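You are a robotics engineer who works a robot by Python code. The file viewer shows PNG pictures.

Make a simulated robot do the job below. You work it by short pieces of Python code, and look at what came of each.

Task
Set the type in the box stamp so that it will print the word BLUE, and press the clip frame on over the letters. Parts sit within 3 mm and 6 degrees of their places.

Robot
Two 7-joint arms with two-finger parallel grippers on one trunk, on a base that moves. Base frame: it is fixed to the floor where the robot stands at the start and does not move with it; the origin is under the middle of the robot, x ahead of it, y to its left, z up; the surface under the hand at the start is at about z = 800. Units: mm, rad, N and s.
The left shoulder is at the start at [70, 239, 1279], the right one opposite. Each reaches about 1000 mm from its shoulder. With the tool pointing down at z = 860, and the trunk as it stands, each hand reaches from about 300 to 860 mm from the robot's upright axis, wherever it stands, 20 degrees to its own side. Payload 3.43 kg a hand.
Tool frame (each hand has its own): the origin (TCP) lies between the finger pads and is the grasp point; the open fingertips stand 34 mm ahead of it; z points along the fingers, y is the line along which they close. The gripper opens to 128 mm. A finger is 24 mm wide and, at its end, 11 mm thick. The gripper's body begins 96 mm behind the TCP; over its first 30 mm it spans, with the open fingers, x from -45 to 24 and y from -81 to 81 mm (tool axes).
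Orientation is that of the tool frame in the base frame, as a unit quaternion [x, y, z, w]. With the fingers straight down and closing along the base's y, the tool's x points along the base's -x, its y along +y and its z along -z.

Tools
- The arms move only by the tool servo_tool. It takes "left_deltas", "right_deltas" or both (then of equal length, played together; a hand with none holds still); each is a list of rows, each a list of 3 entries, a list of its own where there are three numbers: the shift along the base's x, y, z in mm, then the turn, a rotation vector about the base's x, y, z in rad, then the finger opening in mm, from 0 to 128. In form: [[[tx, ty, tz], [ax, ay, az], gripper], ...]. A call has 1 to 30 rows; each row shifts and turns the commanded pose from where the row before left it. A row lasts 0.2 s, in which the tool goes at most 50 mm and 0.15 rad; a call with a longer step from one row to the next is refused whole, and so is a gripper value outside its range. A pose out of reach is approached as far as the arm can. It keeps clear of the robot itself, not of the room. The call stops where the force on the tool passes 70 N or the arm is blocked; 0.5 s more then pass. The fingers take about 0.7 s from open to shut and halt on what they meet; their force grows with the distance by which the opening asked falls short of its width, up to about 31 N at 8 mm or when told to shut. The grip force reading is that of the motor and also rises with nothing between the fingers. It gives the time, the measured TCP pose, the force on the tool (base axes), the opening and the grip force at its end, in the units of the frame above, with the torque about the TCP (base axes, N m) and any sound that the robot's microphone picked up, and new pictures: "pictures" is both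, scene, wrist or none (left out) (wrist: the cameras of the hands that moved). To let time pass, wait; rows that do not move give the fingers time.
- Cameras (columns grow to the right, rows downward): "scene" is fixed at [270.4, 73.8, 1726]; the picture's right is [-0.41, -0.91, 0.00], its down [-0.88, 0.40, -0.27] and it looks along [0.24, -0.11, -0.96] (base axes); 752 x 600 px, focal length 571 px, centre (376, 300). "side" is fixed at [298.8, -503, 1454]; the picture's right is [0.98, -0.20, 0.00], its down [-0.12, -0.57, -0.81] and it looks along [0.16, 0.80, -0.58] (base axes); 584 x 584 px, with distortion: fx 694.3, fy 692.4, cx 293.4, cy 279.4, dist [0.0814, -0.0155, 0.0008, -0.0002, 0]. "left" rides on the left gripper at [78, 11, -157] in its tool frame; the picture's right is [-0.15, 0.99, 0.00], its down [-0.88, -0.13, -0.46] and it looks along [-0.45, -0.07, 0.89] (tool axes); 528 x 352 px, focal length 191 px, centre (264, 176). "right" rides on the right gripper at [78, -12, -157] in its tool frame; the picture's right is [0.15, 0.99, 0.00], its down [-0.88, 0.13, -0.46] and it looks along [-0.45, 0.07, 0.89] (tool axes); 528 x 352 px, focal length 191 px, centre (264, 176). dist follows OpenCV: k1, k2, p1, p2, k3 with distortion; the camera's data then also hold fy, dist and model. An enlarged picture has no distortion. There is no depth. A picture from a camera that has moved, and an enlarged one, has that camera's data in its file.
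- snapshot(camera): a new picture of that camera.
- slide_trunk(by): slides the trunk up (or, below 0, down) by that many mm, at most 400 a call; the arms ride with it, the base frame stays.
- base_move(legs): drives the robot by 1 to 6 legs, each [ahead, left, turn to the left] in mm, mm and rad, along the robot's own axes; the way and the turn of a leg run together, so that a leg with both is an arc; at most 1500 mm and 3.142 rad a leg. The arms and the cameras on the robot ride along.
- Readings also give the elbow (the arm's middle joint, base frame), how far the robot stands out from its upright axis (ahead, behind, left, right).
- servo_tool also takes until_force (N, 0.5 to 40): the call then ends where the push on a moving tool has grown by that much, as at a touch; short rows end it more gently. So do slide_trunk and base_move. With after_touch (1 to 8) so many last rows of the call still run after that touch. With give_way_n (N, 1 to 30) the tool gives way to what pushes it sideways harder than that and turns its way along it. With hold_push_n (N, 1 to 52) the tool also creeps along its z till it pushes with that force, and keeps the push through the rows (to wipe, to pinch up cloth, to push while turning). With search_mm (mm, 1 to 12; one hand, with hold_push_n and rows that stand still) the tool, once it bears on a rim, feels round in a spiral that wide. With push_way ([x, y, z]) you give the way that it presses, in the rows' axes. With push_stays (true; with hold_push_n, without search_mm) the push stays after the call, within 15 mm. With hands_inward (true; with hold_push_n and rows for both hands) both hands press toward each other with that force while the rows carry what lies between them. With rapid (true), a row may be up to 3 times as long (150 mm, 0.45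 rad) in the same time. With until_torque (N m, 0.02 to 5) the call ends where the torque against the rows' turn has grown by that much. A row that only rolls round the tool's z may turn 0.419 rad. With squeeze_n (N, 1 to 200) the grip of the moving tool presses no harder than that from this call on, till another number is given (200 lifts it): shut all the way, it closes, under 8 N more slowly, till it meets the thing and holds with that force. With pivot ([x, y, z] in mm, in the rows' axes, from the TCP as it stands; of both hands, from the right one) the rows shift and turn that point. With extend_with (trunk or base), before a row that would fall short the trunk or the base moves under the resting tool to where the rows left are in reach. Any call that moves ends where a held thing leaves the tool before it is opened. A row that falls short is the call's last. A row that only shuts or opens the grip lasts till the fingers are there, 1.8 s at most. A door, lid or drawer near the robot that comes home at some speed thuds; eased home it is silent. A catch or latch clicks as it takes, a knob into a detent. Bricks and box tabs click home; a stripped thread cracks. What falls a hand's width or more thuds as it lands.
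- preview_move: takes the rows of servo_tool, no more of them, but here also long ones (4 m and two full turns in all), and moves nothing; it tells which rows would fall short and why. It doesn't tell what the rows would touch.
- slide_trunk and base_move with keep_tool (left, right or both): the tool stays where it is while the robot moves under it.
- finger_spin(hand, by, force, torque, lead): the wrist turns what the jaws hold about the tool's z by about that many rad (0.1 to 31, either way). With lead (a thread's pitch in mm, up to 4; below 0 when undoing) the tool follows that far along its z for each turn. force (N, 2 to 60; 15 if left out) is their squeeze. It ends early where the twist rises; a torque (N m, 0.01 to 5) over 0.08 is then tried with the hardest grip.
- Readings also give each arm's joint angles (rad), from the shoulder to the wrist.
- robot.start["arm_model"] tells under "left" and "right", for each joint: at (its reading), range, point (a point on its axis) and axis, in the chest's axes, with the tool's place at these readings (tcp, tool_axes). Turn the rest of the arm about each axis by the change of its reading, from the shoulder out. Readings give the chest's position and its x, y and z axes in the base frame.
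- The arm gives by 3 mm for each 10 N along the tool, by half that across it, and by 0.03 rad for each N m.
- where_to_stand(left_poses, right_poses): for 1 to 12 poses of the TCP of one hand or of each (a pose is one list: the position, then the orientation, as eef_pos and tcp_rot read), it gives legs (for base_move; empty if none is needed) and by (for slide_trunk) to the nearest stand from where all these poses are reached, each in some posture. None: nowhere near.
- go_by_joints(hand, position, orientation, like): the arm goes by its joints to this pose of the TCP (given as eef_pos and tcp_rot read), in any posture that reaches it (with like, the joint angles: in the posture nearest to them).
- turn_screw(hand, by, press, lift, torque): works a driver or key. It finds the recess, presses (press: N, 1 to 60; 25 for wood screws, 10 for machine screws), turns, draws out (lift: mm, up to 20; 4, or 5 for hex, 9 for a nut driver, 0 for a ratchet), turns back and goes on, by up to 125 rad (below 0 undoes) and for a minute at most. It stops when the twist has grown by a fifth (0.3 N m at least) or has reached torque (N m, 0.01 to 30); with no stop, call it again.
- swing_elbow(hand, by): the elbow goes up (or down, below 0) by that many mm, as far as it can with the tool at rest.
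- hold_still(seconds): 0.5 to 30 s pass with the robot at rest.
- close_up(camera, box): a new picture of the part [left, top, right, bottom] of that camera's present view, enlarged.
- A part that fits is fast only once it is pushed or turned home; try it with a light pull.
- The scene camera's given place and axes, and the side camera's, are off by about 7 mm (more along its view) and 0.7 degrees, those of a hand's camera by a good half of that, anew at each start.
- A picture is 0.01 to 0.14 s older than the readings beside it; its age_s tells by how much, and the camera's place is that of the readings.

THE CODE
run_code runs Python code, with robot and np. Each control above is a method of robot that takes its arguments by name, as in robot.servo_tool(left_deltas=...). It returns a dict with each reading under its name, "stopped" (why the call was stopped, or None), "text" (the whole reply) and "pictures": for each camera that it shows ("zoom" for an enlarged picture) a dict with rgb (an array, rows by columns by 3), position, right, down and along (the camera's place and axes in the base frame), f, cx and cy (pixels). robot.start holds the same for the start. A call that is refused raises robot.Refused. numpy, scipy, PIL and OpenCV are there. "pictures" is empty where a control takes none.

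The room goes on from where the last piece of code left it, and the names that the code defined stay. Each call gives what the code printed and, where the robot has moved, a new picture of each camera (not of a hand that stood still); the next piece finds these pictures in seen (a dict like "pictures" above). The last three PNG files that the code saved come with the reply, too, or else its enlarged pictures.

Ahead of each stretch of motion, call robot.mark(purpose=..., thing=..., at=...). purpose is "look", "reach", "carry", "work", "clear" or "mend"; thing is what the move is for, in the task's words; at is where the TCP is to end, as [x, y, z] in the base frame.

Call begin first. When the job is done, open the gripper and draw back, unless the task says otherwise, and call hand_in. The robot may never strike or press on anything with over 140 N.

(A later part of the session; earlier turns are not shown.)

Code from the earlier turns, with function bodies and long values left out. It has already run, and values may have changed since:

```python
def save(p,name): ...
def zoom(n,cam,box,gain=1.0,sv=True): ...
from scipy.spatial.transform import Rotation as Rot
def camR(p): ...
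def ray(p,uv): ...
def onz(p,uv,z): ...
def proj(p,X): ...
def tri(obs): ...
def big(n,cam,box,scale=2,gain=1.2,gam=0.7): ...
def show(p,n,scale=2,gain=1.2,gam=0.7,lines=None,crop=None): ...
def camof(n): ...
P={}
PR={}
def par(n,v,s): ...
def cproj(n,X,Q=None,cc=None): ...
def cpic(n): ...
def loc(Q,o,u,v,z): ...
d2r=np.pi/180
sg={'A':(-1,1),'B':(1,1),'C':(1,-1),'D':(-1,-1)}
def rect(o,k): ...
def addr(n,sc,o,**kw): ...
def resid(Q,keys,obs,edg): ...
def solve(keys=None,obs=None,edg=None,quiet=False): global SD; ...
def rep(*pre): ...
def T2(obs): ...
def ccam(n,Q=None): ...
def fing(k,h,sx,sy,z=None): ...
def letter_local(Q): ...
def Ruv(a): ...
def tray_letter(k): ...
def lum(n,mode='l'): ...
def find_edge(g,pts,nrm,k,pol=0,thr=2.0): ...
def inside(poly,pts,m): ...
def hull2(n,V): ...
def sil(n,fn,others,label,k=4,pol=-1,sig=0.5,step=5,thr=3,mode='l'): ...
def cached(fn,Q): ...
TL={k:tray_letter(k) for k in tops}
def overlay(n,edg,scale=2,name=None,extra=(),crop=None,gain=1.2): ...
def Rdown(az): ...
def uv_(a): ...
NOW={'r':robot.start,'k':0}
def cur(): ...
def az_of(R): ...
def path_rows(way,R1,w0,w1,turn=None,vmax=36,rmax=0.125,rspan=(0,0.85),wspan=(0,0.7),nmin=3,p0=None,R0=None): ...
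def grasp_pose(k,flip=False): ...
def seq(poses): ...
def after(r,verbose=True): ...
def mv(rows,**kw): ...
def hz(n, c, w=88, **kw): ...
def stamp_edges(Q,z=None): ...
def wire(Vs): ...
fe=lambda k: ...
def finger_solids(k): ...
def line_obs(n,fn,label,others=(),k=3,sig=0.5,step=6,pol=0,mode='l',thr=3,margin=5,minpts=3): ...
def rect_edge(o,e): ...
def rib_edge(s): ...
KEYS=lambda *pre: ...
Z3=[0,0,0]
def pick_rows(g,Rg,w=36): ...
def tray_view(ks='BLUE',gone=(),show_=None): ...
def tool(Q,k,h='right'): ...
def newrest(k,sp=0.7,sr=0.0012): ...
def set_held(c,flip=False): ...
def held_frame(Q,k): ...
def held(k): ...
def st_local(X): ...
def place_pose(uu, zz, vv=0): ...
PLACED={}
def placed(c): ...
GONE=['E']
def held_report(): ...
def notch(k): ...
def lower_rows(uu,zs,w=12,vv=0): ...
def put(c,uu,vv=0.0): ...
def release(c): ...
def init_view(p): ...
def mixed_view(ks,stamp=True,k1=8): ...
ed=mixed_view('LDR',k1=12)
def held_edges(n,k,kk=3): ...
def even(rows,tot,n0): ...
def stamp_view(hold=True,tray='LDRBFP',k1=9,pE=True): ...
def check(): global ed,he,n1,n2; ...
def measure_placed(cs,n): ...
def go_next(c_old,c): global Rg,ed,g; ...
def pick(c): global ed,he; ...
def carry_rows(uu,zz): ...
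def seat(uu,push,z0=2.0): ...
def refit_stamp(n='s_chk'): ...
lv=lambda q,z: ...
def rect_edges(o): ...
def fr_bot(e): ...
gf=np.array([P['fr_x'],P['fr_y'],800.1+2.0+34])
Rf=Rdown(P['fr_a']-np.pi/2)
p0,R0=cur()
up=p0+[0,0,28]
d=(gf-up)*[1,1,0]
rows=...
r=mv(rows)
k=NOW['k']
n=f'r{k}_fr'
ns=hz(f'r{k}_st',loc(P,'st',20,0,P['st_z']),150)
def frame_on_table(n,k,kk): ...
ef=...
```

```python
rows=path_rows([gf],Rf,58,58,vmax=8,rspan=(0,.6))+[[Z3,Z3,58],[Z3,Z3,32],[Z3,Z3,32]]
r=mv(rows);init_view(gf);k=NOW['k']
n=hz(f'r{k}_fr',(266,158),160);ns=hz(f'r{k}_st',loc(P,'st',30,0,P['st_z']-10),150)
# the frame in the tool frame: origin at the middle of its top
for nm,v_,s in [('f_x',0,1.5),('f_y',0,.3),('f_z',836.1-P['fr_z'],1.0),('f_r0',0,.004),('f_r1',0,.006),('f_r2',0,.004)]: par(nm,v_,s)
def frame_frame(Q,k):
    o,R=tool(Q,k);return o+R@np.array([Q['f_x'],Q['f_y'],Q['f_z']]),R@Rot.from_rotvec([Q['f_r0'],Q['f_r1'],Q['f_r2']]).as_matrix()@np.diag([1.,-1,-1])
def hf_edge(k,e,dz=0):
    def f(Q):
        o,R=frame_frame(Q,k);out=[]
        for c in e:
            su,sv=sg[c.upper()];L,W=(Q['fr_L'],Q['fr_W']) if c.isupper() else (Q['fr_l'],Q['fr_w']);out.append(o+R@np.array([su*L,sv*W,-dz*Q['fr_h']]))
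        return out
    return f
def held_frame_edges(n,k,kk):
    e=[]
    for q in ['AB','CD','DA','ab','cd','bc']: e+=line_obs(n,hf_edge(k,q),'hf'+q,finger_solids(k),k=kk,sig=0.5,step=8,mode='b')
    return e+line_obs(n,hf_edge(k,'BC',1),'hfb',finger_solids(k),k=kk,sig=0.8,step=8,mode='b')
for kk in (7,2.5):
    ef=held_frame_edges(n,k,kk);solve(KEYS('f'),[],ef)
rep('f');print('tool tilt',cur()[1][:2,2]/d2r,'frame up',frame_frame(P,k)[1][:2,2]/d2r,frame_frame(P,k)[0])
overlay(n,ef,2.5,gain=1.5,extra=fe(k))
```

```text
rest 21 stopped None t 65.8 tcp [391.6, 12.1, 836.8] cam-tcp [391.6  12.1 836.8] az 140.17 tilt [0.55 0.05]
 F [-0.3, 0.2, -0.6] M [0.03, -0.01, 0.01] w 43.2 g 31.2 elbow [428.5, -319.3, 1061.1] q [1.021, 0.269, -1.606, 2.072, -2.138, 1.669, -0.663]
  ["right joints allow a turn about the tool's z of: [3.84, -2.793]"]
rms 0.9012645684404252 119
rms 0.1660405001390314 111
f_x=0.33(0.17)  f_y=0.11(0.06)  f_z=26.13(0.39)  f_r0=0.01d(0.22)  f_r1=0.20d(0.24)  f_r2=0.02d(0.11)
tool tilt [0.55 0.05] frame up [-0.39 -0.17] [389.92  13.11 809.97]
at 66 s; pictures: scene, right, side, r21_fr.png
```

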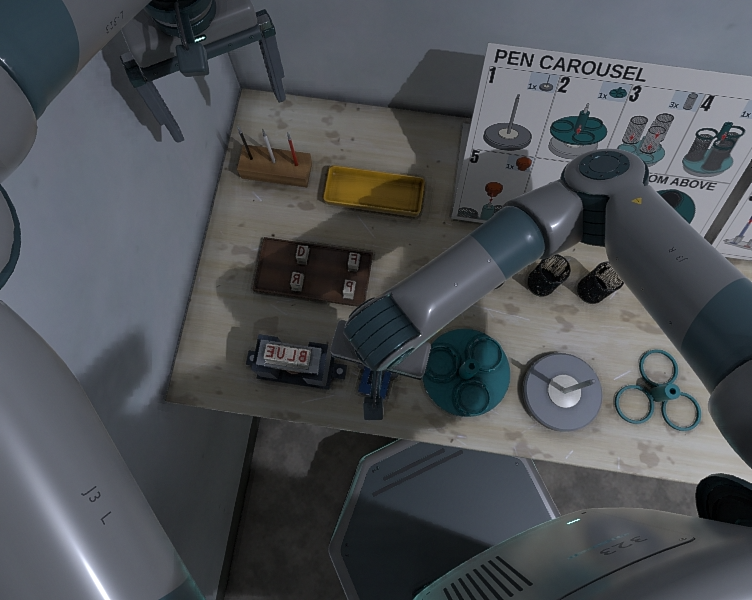

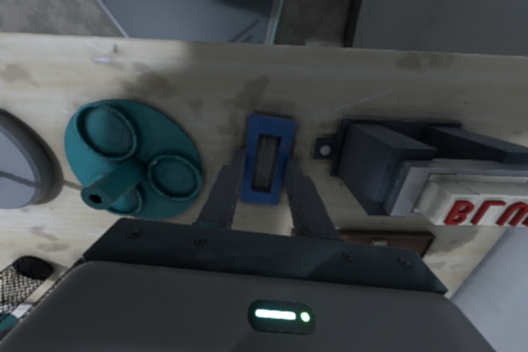

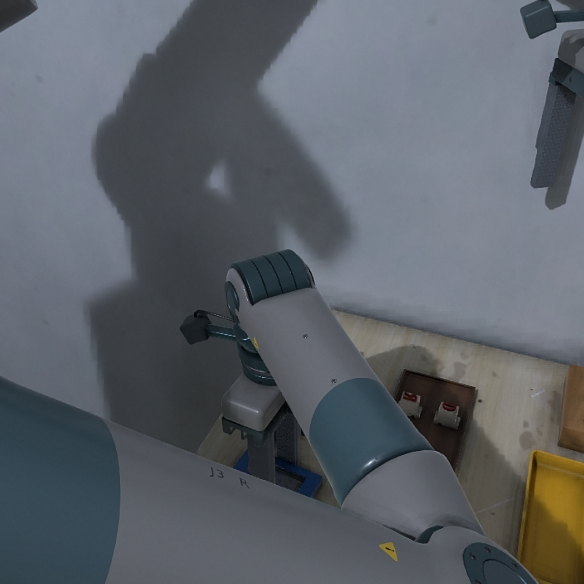

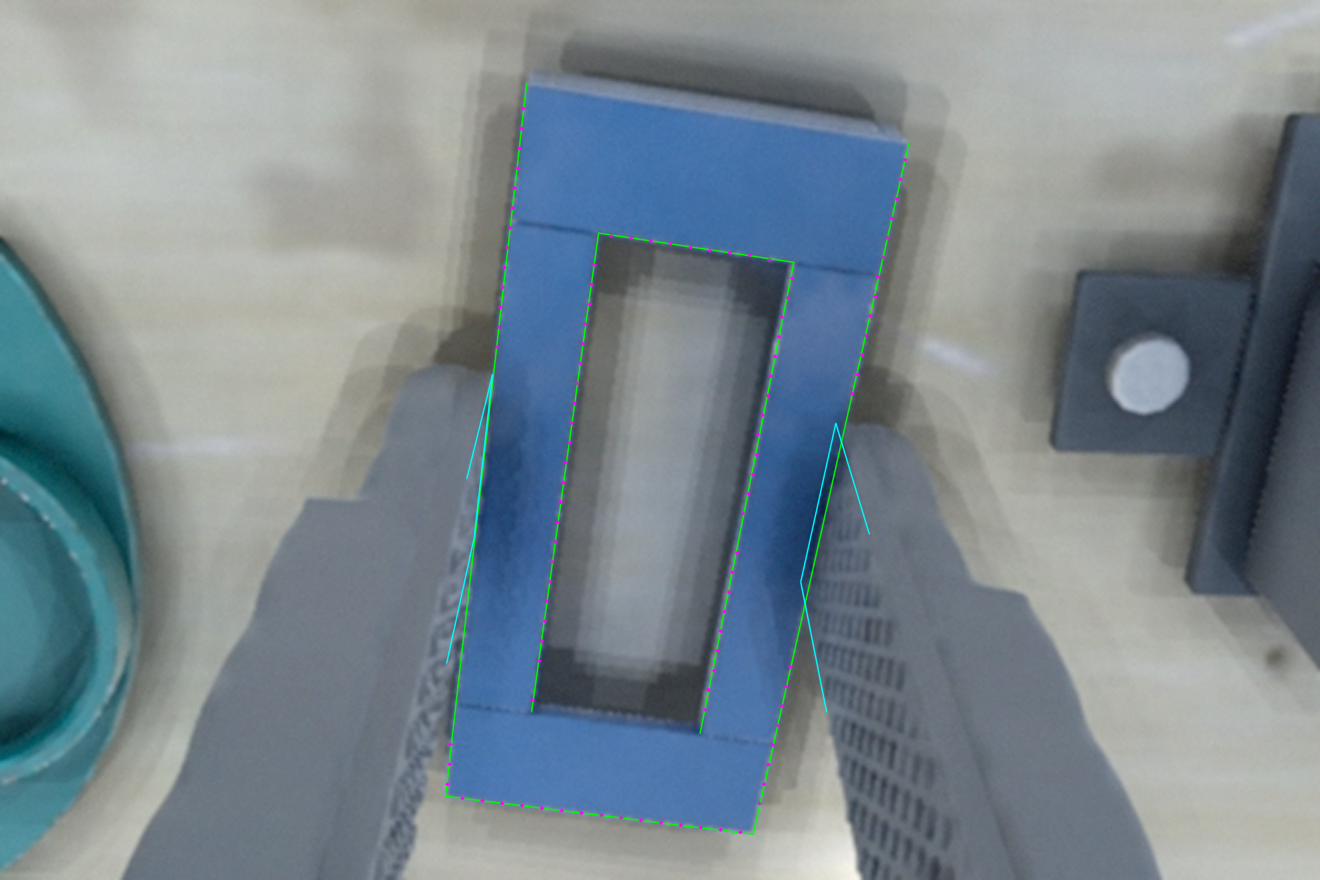

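```python
PR['f_r1']=(0.39*d2r,0.002);solve(KEYS('f'),[],ef);rep('f')
def frame_pose(zz,uu=0,vv=0):
    M=Rot.from_rotvec([P['f_r0'],P['f_r1'],P['f_r2']]).as_matrix()@np.diag([1.,-1,-1]);R=Ruv(P['st_a'])@M.T
    return loc(P,'st',uu,vv,P['st_z']+zz)-R@np.array([P['f_x'],P['f_y'],P['f_z']]),R
p0,R0=cur();p1,R1=frame_pose(27,-0.3);d=(p1-p0)*[1,1,0];top=p1[2]+17
rows=path_rows([p0+[0,0,45],lv(p0+d*.1,top-22),lv(p0+d*.35,top),lv(p0+d*.8,top),p1+[0,0,11],p1],R1,32,32,vmax=27,rmax=0.147,rspan=(0.15,0.86))
X=p0.copy();A=az_of(R0)
for m in rows: X=X+m[0];A+=m[1][2];print(st_local(X-[0,0,P['f_z']+10]),round(A/d2r),end=' | ')
print(robot.preview_move(right_deltas=rows)['text'])
```

```text
rms 0.14778465204755267 111
f_x=0.38(0.16)  f_y=0.10(0.06)  f_z=25.96(0.33)  f_r0=0.01d(0.22)  f_r1=0.39d(0.11)  f_r2=0.02d(0.11)
[135.45  17.6  -83.16] 140 | [135.45  17.6  -76.28] 140 | [135.45  17.6  -67.25] 140 | [135.45  17.6  -56.36] 145 | [135.45  17.6  -43.93] 150 | [134.57  17.49 -29.68] 156 | [131.53  17.1  -13.78] 164 | [126.63  16.47   1.71] 171 | [120.28  15.65  14.43] 179 | [107.72  14.03  26.32] 188 | [91.56 11.95 33.65] 196 | [76.27  9.98 34.  ] 204 | [60.54  7.96 34.  ] 212 | [45.23  5.99 34.  ] 219 | [31.18  4.18 34.  ] 226 | [17.32  2.4  33.45] 231 | [ 4.32  0.72 31.12] 236 | [-0.5   0.1  28.07] 237 | [-0.51  0.1  22.34] 237 | [-0.51  0.1  17.  ] 237 | every row is in reach
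at 66 s; pictures: scene, side
```

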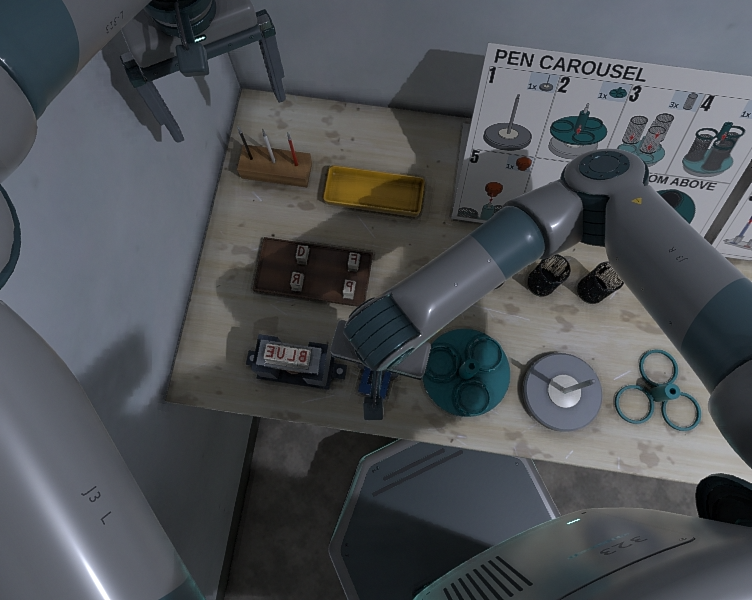

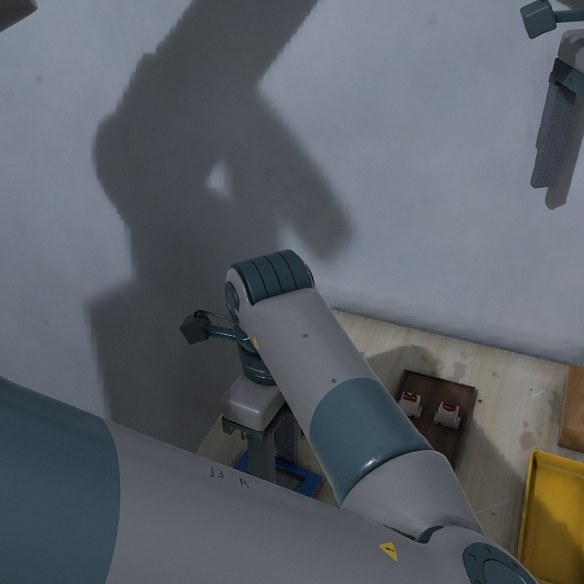

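```python
robot.mark(purpose='carry',thing='clip frame',at=frame_pose(2)[0].tolist())
r=mv(rows);init_view(p1);k=NOW['k']
def frame_solid(k):
    o,R=frame_frame(P,k);return np.array([o+R@np.array([su*P['fr_L'],sv*P['fr_W'],z]) for su in(1,-1) for sv in(1,-1) for z in(0,-10)])
def ho_edge(e): return rect_edge('ho',e)
def frame_view(k1=9):
    global ef,ed,n
    k=NOW['k'];n=hz(f'r{k}_fr',(266,155),170);names=[(hz(f'r{k}_{c}',np.array([P[c+'_x'],P[c+'_y'],820.])),c) for c in 'DRFP']
    for it,k_ in enumerate((k1,4,2.5)):
        ed=[]
        for m,c in names: ed+=sil(m,TL[c],[V for o in TL if o!=c and o not in GONE for V in TL[o](P)]+finger_solids(k),'tl'+c,k=k_,step=9,sig=0.8)
        solve(KEYS(f'v{k}'),[],ed,quiet=it<2)
    for kk in (5,2.5):
        ef=held_frame_edges(n,k,kk);solve(KEYS('f'),[],ef,quiet=kk>3)
    rep(f'v{k}','f');frame_report()
def frame_report():
    o,R=frame_frame(P,NOW['k']);print('frame top at',st_local(o),'turn',Rot.from_matrix(Ruv(P['st_a']).T@R).as_rotvec()/d2r)
frame_view()
tops_=lambda:[e for c in PLACED for e in wire([placed(c)(P)[0][4:8]])]
overlay(n,ef,2.5,gain=1.5,extra=tops_()+rect_edges('ho')[:4])
na=hz(f'r{k}_a',(269,135));nb=hz(f'r{k}_b',(263,185))
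overlay(na,[],2.5,gain=1.4,extra=tops_()+stamp_edges(P));overlay(nb,[],2.5,gain=1.4,extra=tops_())
```

```text
rest 22 stopped None t 70.2 tcp [452.0, 138.0, 940.9] cam-tcp [452.  138.  940.9] az 236.30 tilt [-0.02  0.53]
 F [0.0, 0.3, 0.7] M [0.01, -0.01, 0.02] w 43.2 g 31.2 elbow [487.7, -201.7, 1185.2] q [1.347, -0.012, -1.614, 1.772, -1.805, 1.567, -2.337]
  ["right joints allow a turn about the tool's z of: [5.411, -0.698]"]
rms 0.392740367264346 235
rms 0.21203565286309875 120
v22_p0=-1.20(0.00)  v22_r0=-0.04d(0.00)  v22_p1=-0.55(0.00)  v22_r1=0.02d(0.00)  v22_p2=1.23(0.00)  v22_r2=0.03d(0.00)
f_x=0.26(0.14)  f_y=0.09(0.07)  f_z=26.24(0.33)  f_r0=0.02d(0.22)  f_r1=0.40d(0.11)  f_r2=0.03d(0.11)
frame top at [-2.09 -0.34 28.19] turn [-0.28 -0.01 -0.31]
Traceback (most recent call last):
  File "code43", line 21, in <module>
    overlay(n,ef,2.5,gain=1.5,extra=tops_()+rect_edges('ho')[:4])
                                            ~~~~~~~~~~^^^^^^
  File "code37", line 5, in rect_edges
    def rect_edges(o): return [(rect(o,ks[i])(P),rect(o,ks[(i+1)%4])(P)) for ks in('ABCD','abcd') for i in range(4)]
                                ~~~~~~~~~~~~~^^^
  File "code7", line 30, in <lambda>
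    return lambda Q: loc(Q,o,su*Q[o+'_'+L],sv*Q[o+'_'+W],Q[o+'_z'])
                                ~^^^^^^^^^
KeyError: 'ho_l'
at 70 s; pictures: scene, right, side, 215_zoom.png, 216_zoom.png, 217_zoom.png
```

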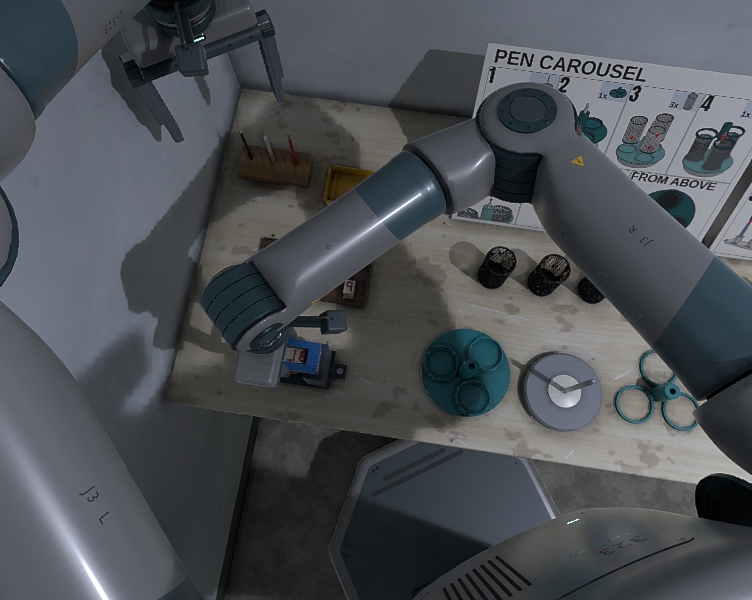

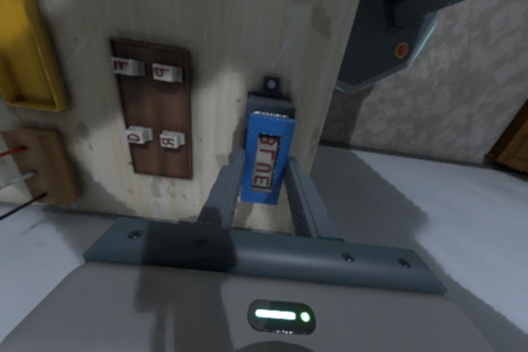

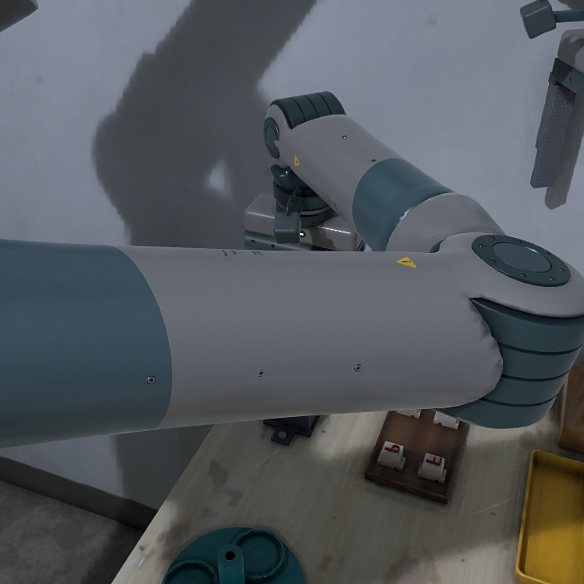

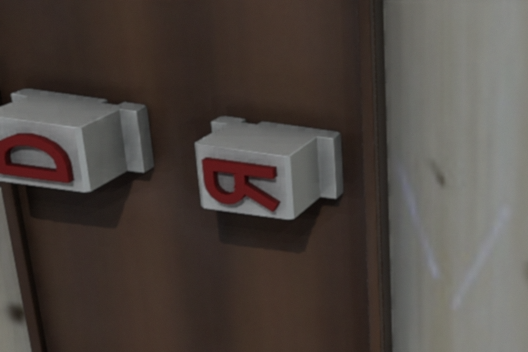

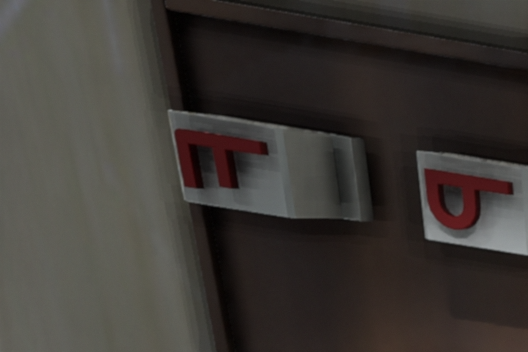

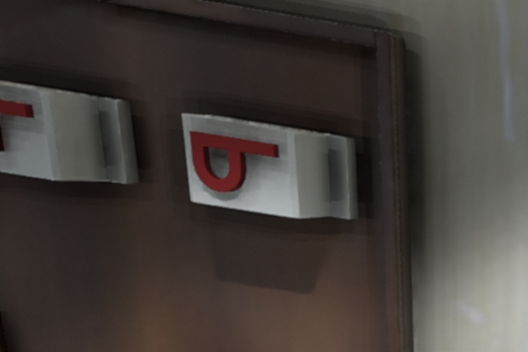

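```python
tops_=lambda:[e for c in PLACED for e in wire([placed(c)(P)[0][4:8]])]
na=hz(f'r{k}_a',(269,130));nb=hz(f'r{k}_b',(263,180))
hoE=[rect_edge('ho',e)(P) for e in('AB','BC','CD')]
overlay(na,[],2.5,gain=1.4,extra=tops_()+stamp_edges(P)+hoE);overlay(nb,[],2.5,gain=1.4,extra=tops_())
zoom('s_fr3','scene',[228,305,354,405],sv=False)
overlay('s_fr3',[],1.5,gain=1.4,extra=[hf_edge(k,e)(P) for e in('AB','BC','CD','ab','bc','cd')])
```

```text
at 70 s; pictures: r22_a.png, r22_b.png, s_fr3.png
```

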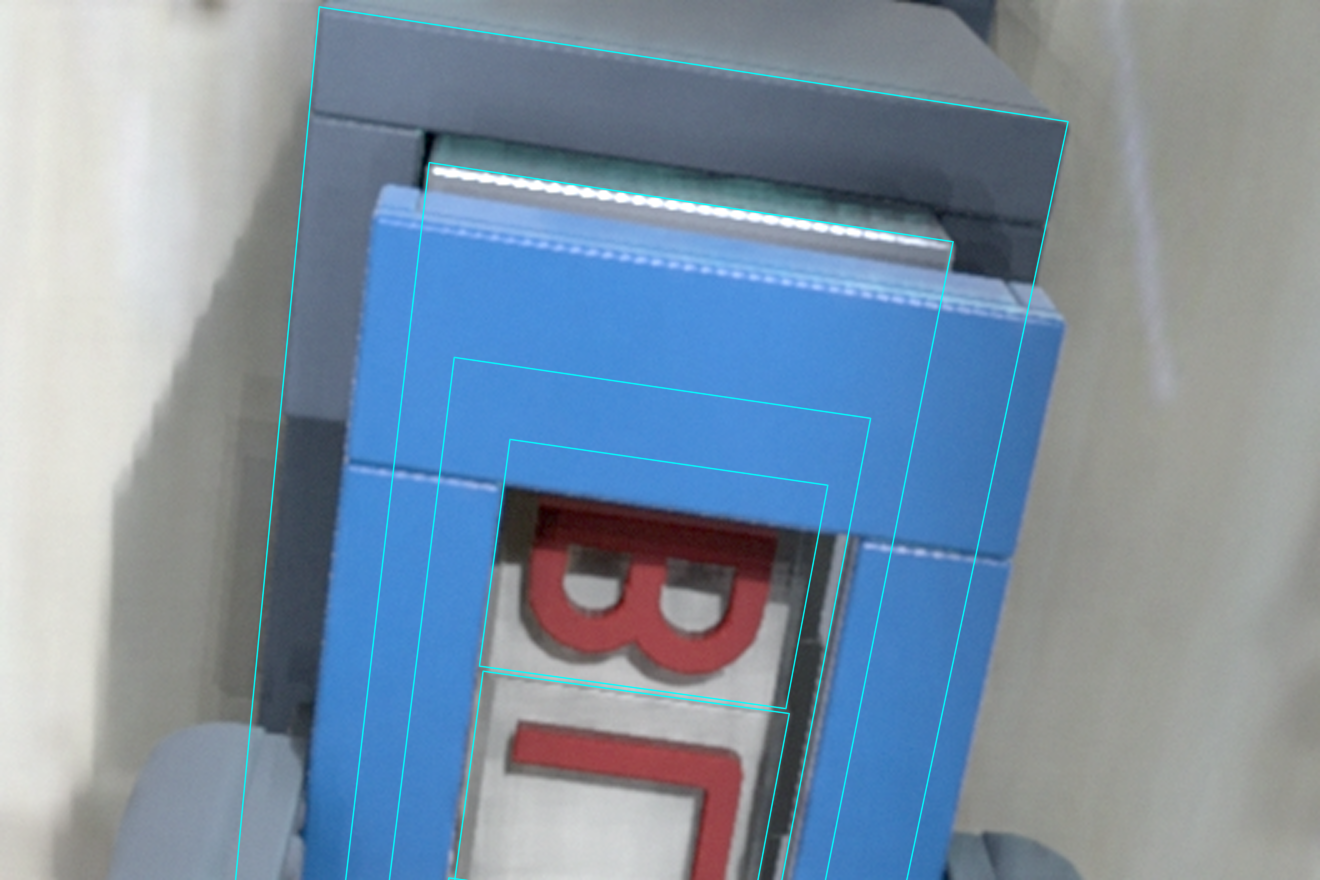

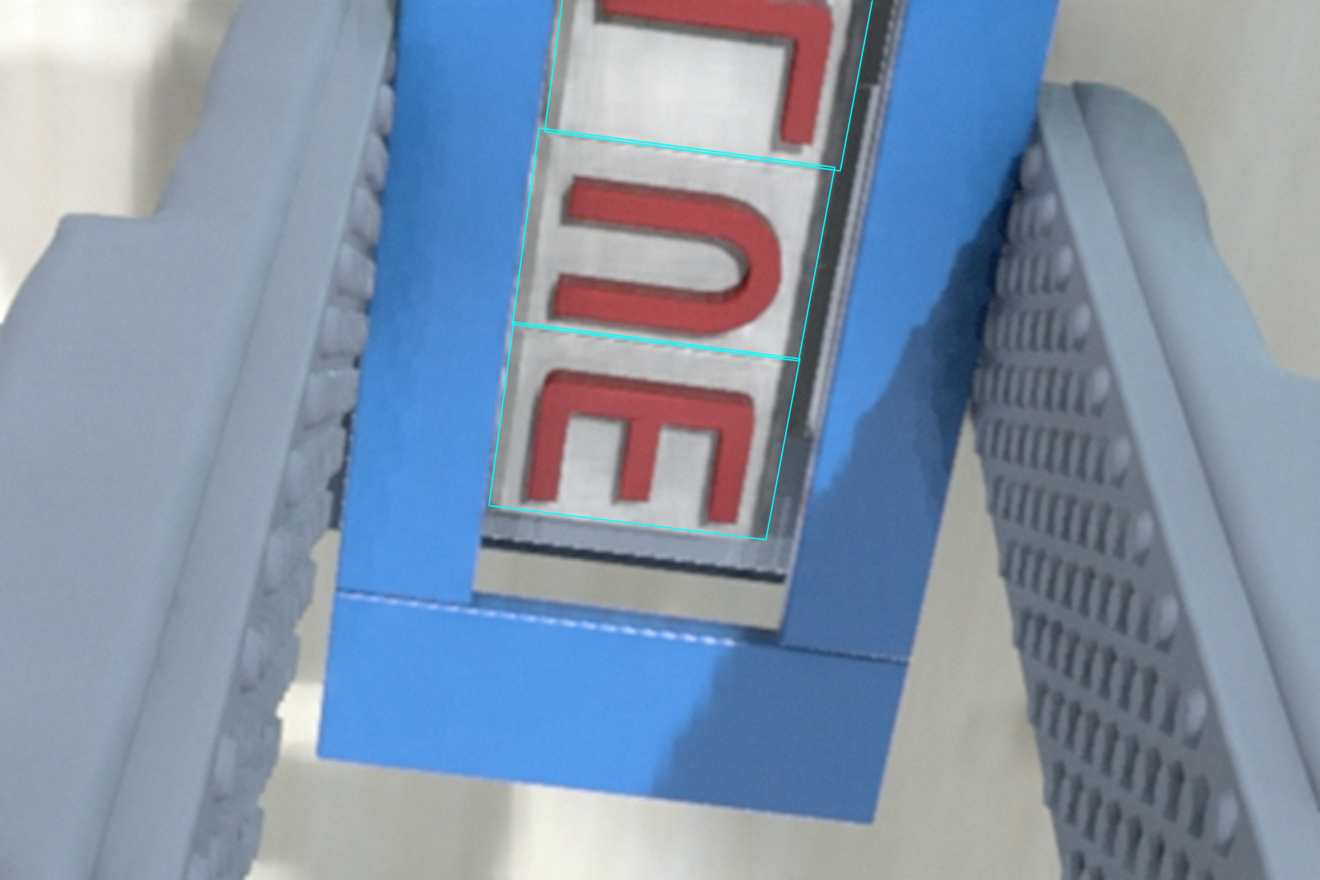

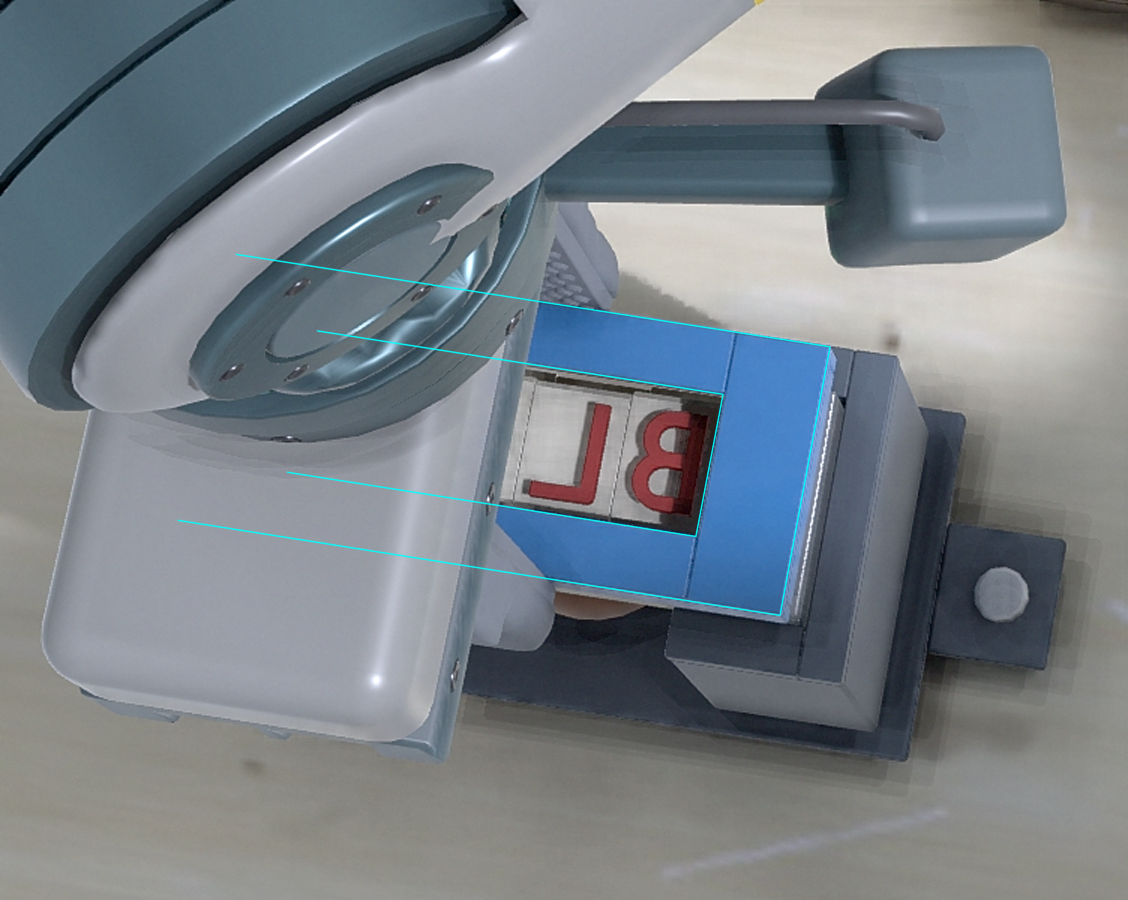

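```python
u,v=uv_(P['st_a']);o,R=frame_frame(P,NOW['k']);l=st_local(o)
c=(-0.15-l[0])*u+(0-l[1])*v
rows=[[(c*.7+[0,0,-1.5]).tolist(),[0,0,0.28*d2r],32],[(c*.3+[0,0,-2]).tolist(),Z3,32]]+[[[0,0,-dz],Z3,32] for dz in(2.5,2.5,2.5,2.5,l[2]-13.5-12.5)]
print(rows)
r=mv(rows,until_force=5);init_view(frame_pose(12.5)[0]);frame_view()
def frame_pics():
    k=NOW['k'];na=hz(f'r{k}_a',(269,130));nb=hz(f'r{k}_b',(263,180))
    overlay(na,[],2,gain=1.4,extra=tops_()+stamp_edges(P)[:4]+hoE);overlay(nb,[],2,gain=1.4,extra=tops_())
    zoom('s_fr3','scene',[228,305,354,405],sv=False)
    overlay('s_fr3',[],1.5,gain=1.4,extra=[hf_edge(k,e)(P) for e in('AB','BC','CD','ab','bc','cd')])
frame_pics()
```

```text
[[[-0.5445367665751677, -1.2638388231033013, -1.5], [0, 0, 0.004886921905584123], 32], [[-0.23337289996078617, -0.5416452099014148, -2.0], [0, 0, 0], 32], [[0, 0, -2.5], [0, 0, 0], 32], [[0, 0, -2.5], [0, 0, 0], 32], [[0, 0, -2.5], [0, 0, 0], 32], [[0, 0, -2.5], [0, 0, 0], 32], [[0, 0, np.float64(-2.1880191631699972)], [0, 0, 0], 32]]
rest 23 stopped stopped in row 7 (right hand): the force on the tool changed by as much as was asked; the commanded pose now lies on the row's line, as far along as the tool got t 72.0 tcp [449.7, 135.0, 932.3] cam-tcp [449.7 135.  932.3] az 236.90 tilt [-0.03  0.43]
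 F [0.8, -0.6, -0.5] M [-0.01, 0.0, -0.02] w 43.2 g 30.9 elbow [484.8, -202.7, 1181.8] q [1.337, -0.007, -1.628, 1.773, -1.817, 1.557, -2.347]
  ["right joints allow a turn about the tool's z of: [5.585, -0.698]", "stopped in row 7 (right hand): the force on the tool changed by as much as was asked; the commanded pose now lies on the row's line, as far along as the tool got"]
rms 0.7356061319319654 164
rms 0.18250254420729128 122
v23_p0=-1.37(0.00)  v23_r0=0.07d(0.00)  v23_p1=1.21(0.00)  v23_r1=0.03d(0.00)  v23_p2=0.16(0.00)  v23_r2=-0.07d(0.00)
f_x=0.35(0.14)  f_y=0.10(0.07)  f_z=26.17(0.33)  f_r0=0.03d(0.22)  f_r1=0.38d(0.11)  f_r2=0.03d(0.11)
frame top at [ 0.4  -1.74 18.58] turn [-0.29  0.01  0.19]
at 72 s; pictures: scene, right, side, r23_a.png, r23_b.png, s_fr3.png
```

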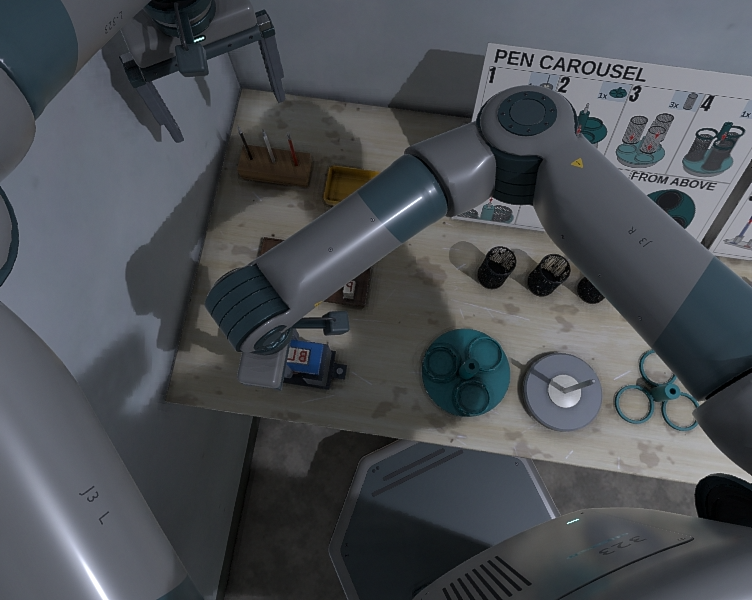

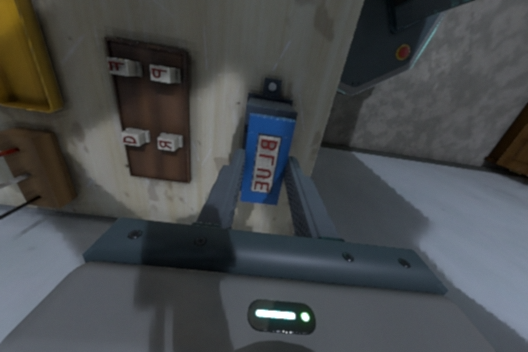

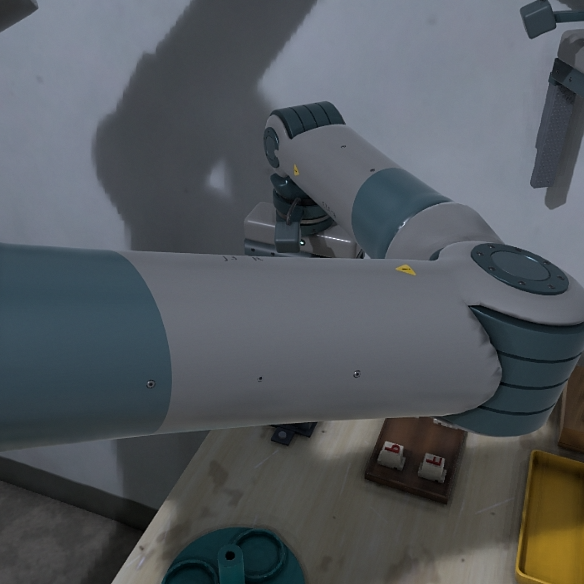

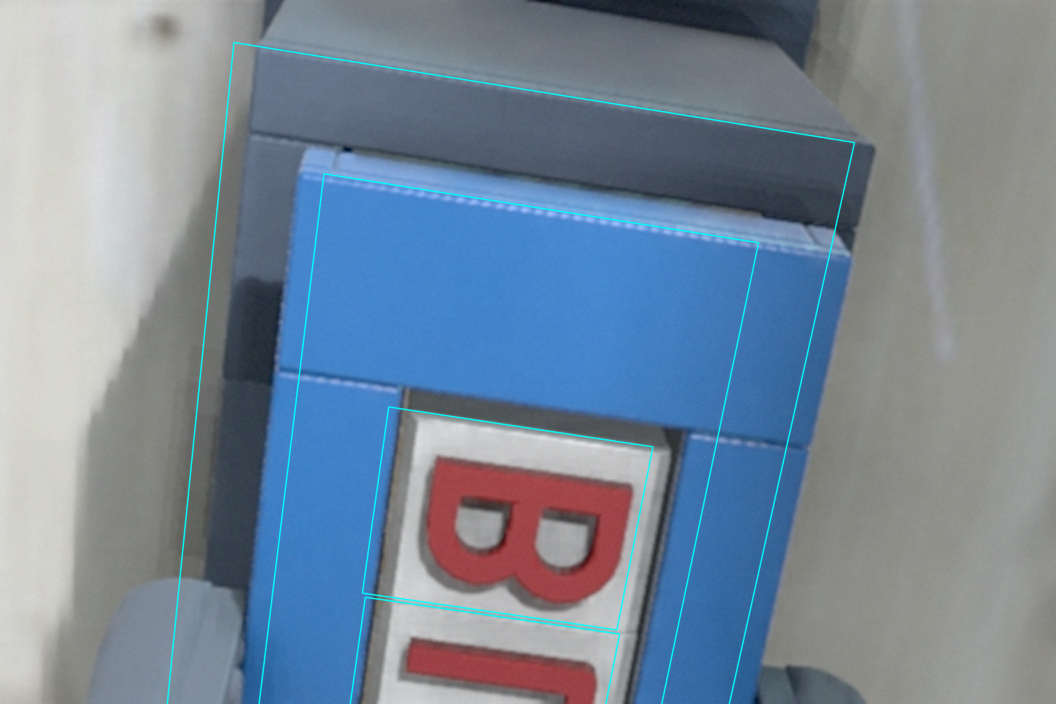

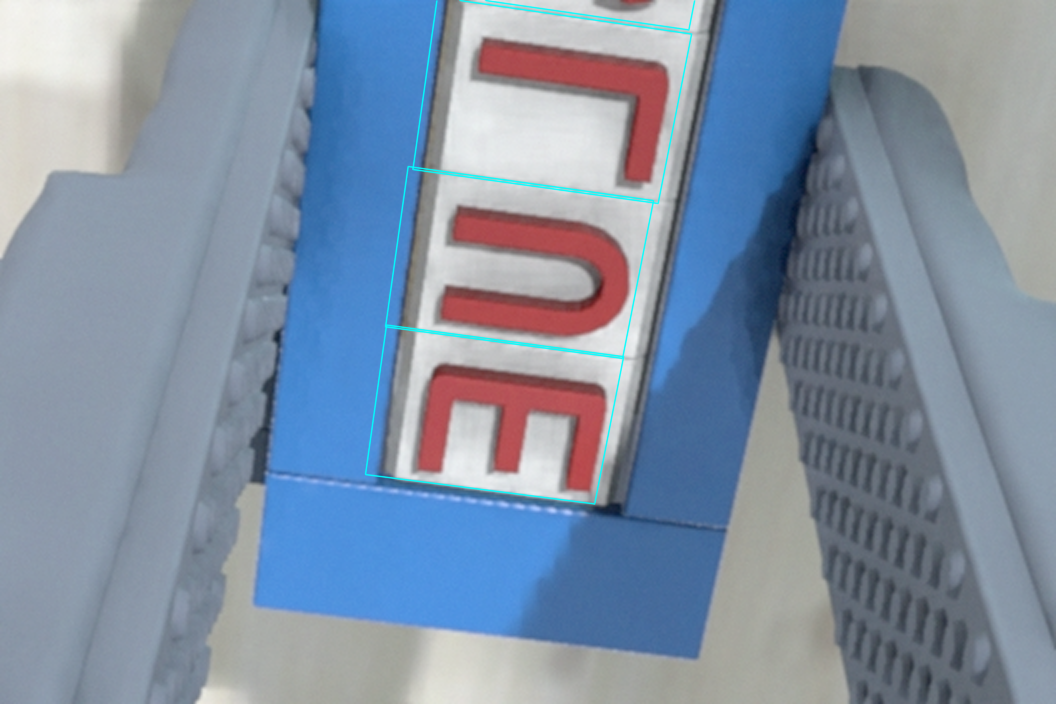

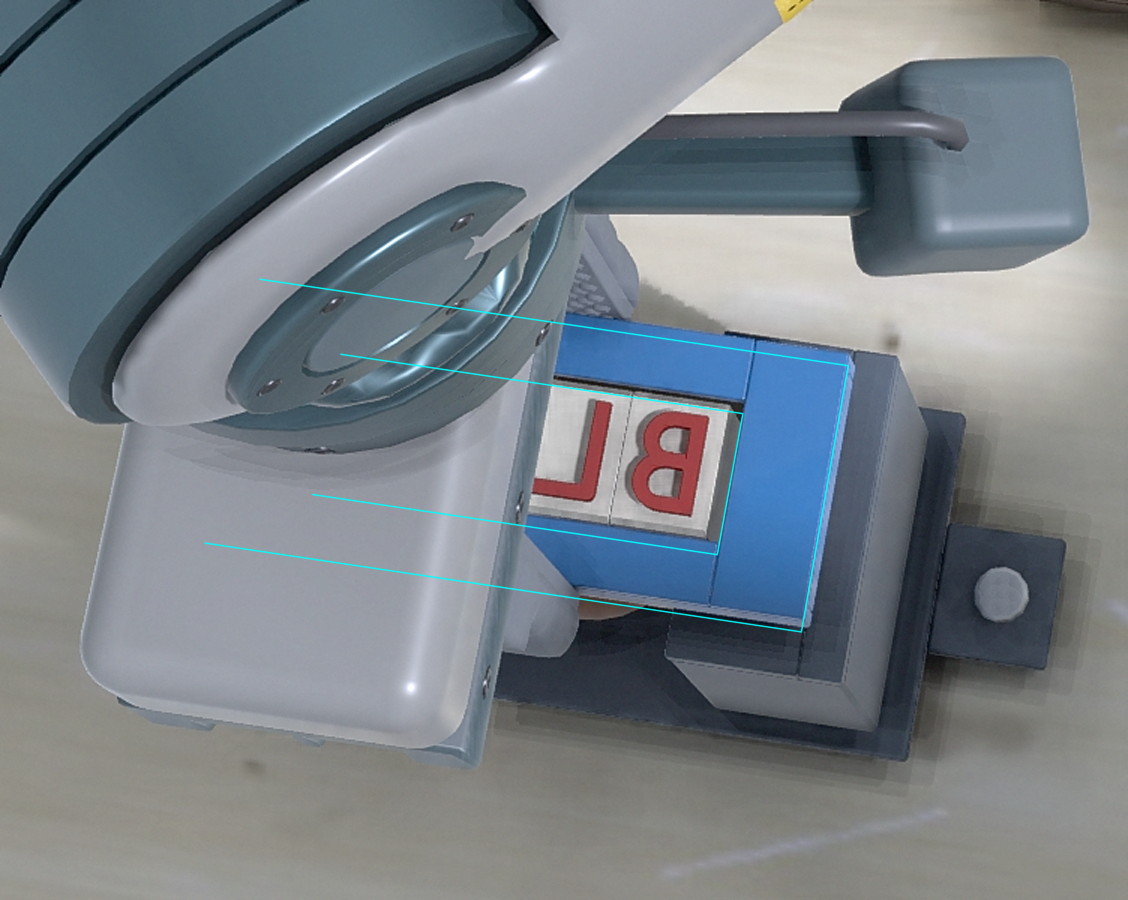

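```python
init_view(frame_pose(19.5,0.5,0.6)[0]);frame_view();frame_pics()
```

```text
rms 0.41855367731540427 241
rms 0.18590726429721327 123
v23_p0=0.20(0.00)  v23_r0=-0.02d(0.00)  v23_p1=0.35(0.00)  v23_r1=0.01d(0.00)  v23_p2=0.54(0.00)  v23_r2=-0.06d(0.00)
f_x=0.36(0.14)  f_y=0.10(0.07)  f_z=26.15(0.33)  f_r0=0.03d(0.22)  f_r1=0.38d(0.11)  f_r2=0.03d(0.11)
frame top at [ 0.29  0.07 18.99] turn [-0.24 -0.05  0.2 ]
at 72 s; pictures: r23_a.png, r23_b.png, s_fr3.png
```

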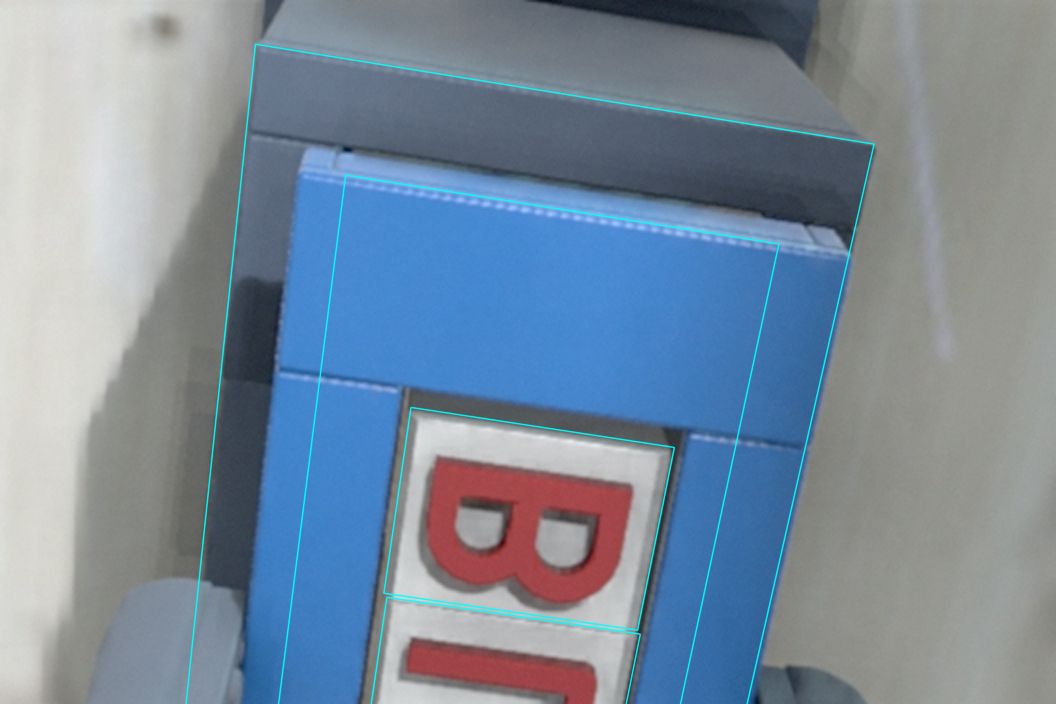

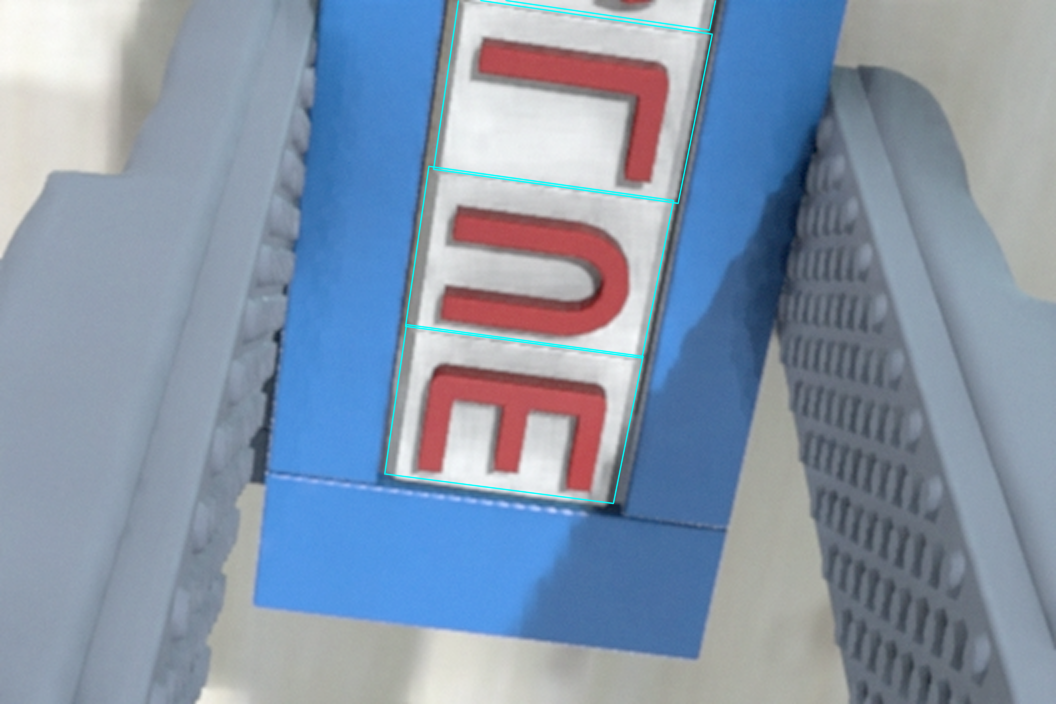

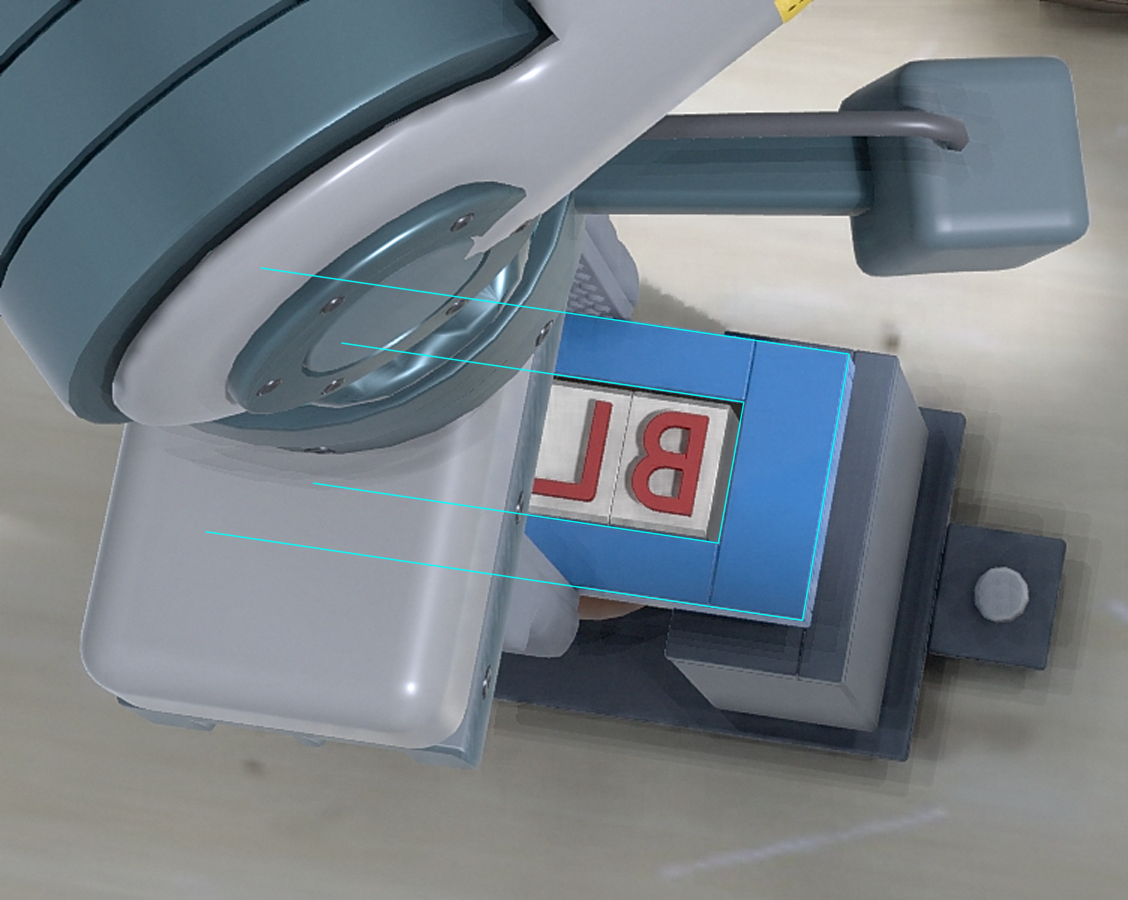

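```python
u,v=uv_(P['st_a'])
rows=[[(-0.35*u+[0,0,-1.2]).tolist(),[0,0,-0.12*d2r],32]]+[[[0,0,-dz],Z3,32] for dz in(1.8,2,2,1.5,1.2,1.2,1.2,1.2,1.2,1.2,1.2,1.2)]
r=mv(rows,until_force=7)
def frame_view2(z0):
    best=None
    for dz in (0,-1.5,1.5,-3,3):
        init_view(frame_pose(z0+dz)[0]);k=NOW['k']
        if best is None: names=[(hz(f'r{k}_{c}',np.array([P[c+'_x'],P[c+'_y'],820.])),c) for c in 'DRFP']
        for k_ in (9,4,2.5):
            e=[]
            for m,c in names: e+=sil(m,TL[c],[V for o in TL if o!=c and o not in GONE for V in TL[o](P)]+finger_solids(k),'tl'+c,k=k_,step=9,sig=0.8)
            s=solve(KEYS(f'v{k}'),[],e,quiet=True)
        sc=np.sum(np.abs(s.fun)<0.7)
        if best is None or sc>best[0]: best=(sc,{q:P[q] for q in KEYS(f'v{k}')})
        if sc>200: break
    P.update(best[1]);n=hz(f'r{k}_fr',(266,155),170)
    for kk in (6,2.5):
        ef=held_frame_edges(n,k,kk);solve(KEYS('f'),[],ef,quiet=kk>3)
    print('inliers',best[0]);rep('f');frame_report()
z0=r['right_eef_pos'][2]+0.5-P['f_z']-P['st_z'];print(z0);frame_view2(z0);frame_pics()
```

```text
rest 24 stopped None t 74.9 tcp [451.3, 136.2, 915.2] cam-tcp [451.3 136.2 915.2] az 236.88 tilt [-0.04  0.44]
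 F [0.5, 0.1, 3.0] M [-0.03, 0.0, 0.02] w 43.2 g 31.7 elbow [486.4, -203.4, 1171.5] q [1.316, -0.009, -1.649, 1.756, -1.841, 1.536, -2.356]
  ["right joints allow a turn about the tool's z of: [5.585, -0.698]", 'heard: snap']
1.8421105689975548
rms 0.28869364081311066 93
inliers 232
f_x=0.49(0.14)  f_y=-0.04(0.08)  f_z=25.92(0.33)  f_r0=0.00d(0.22)  f_r1=0.40d(0.11)  f_r2=0.12d(0.12)
frame top at [-0.38  0.83  3.03] turn [-0.27 -0.09  0.1 ]
at 75 s; pictures: scene, right, side, r24_a.png, r24_b.png, s_fr3.png
```

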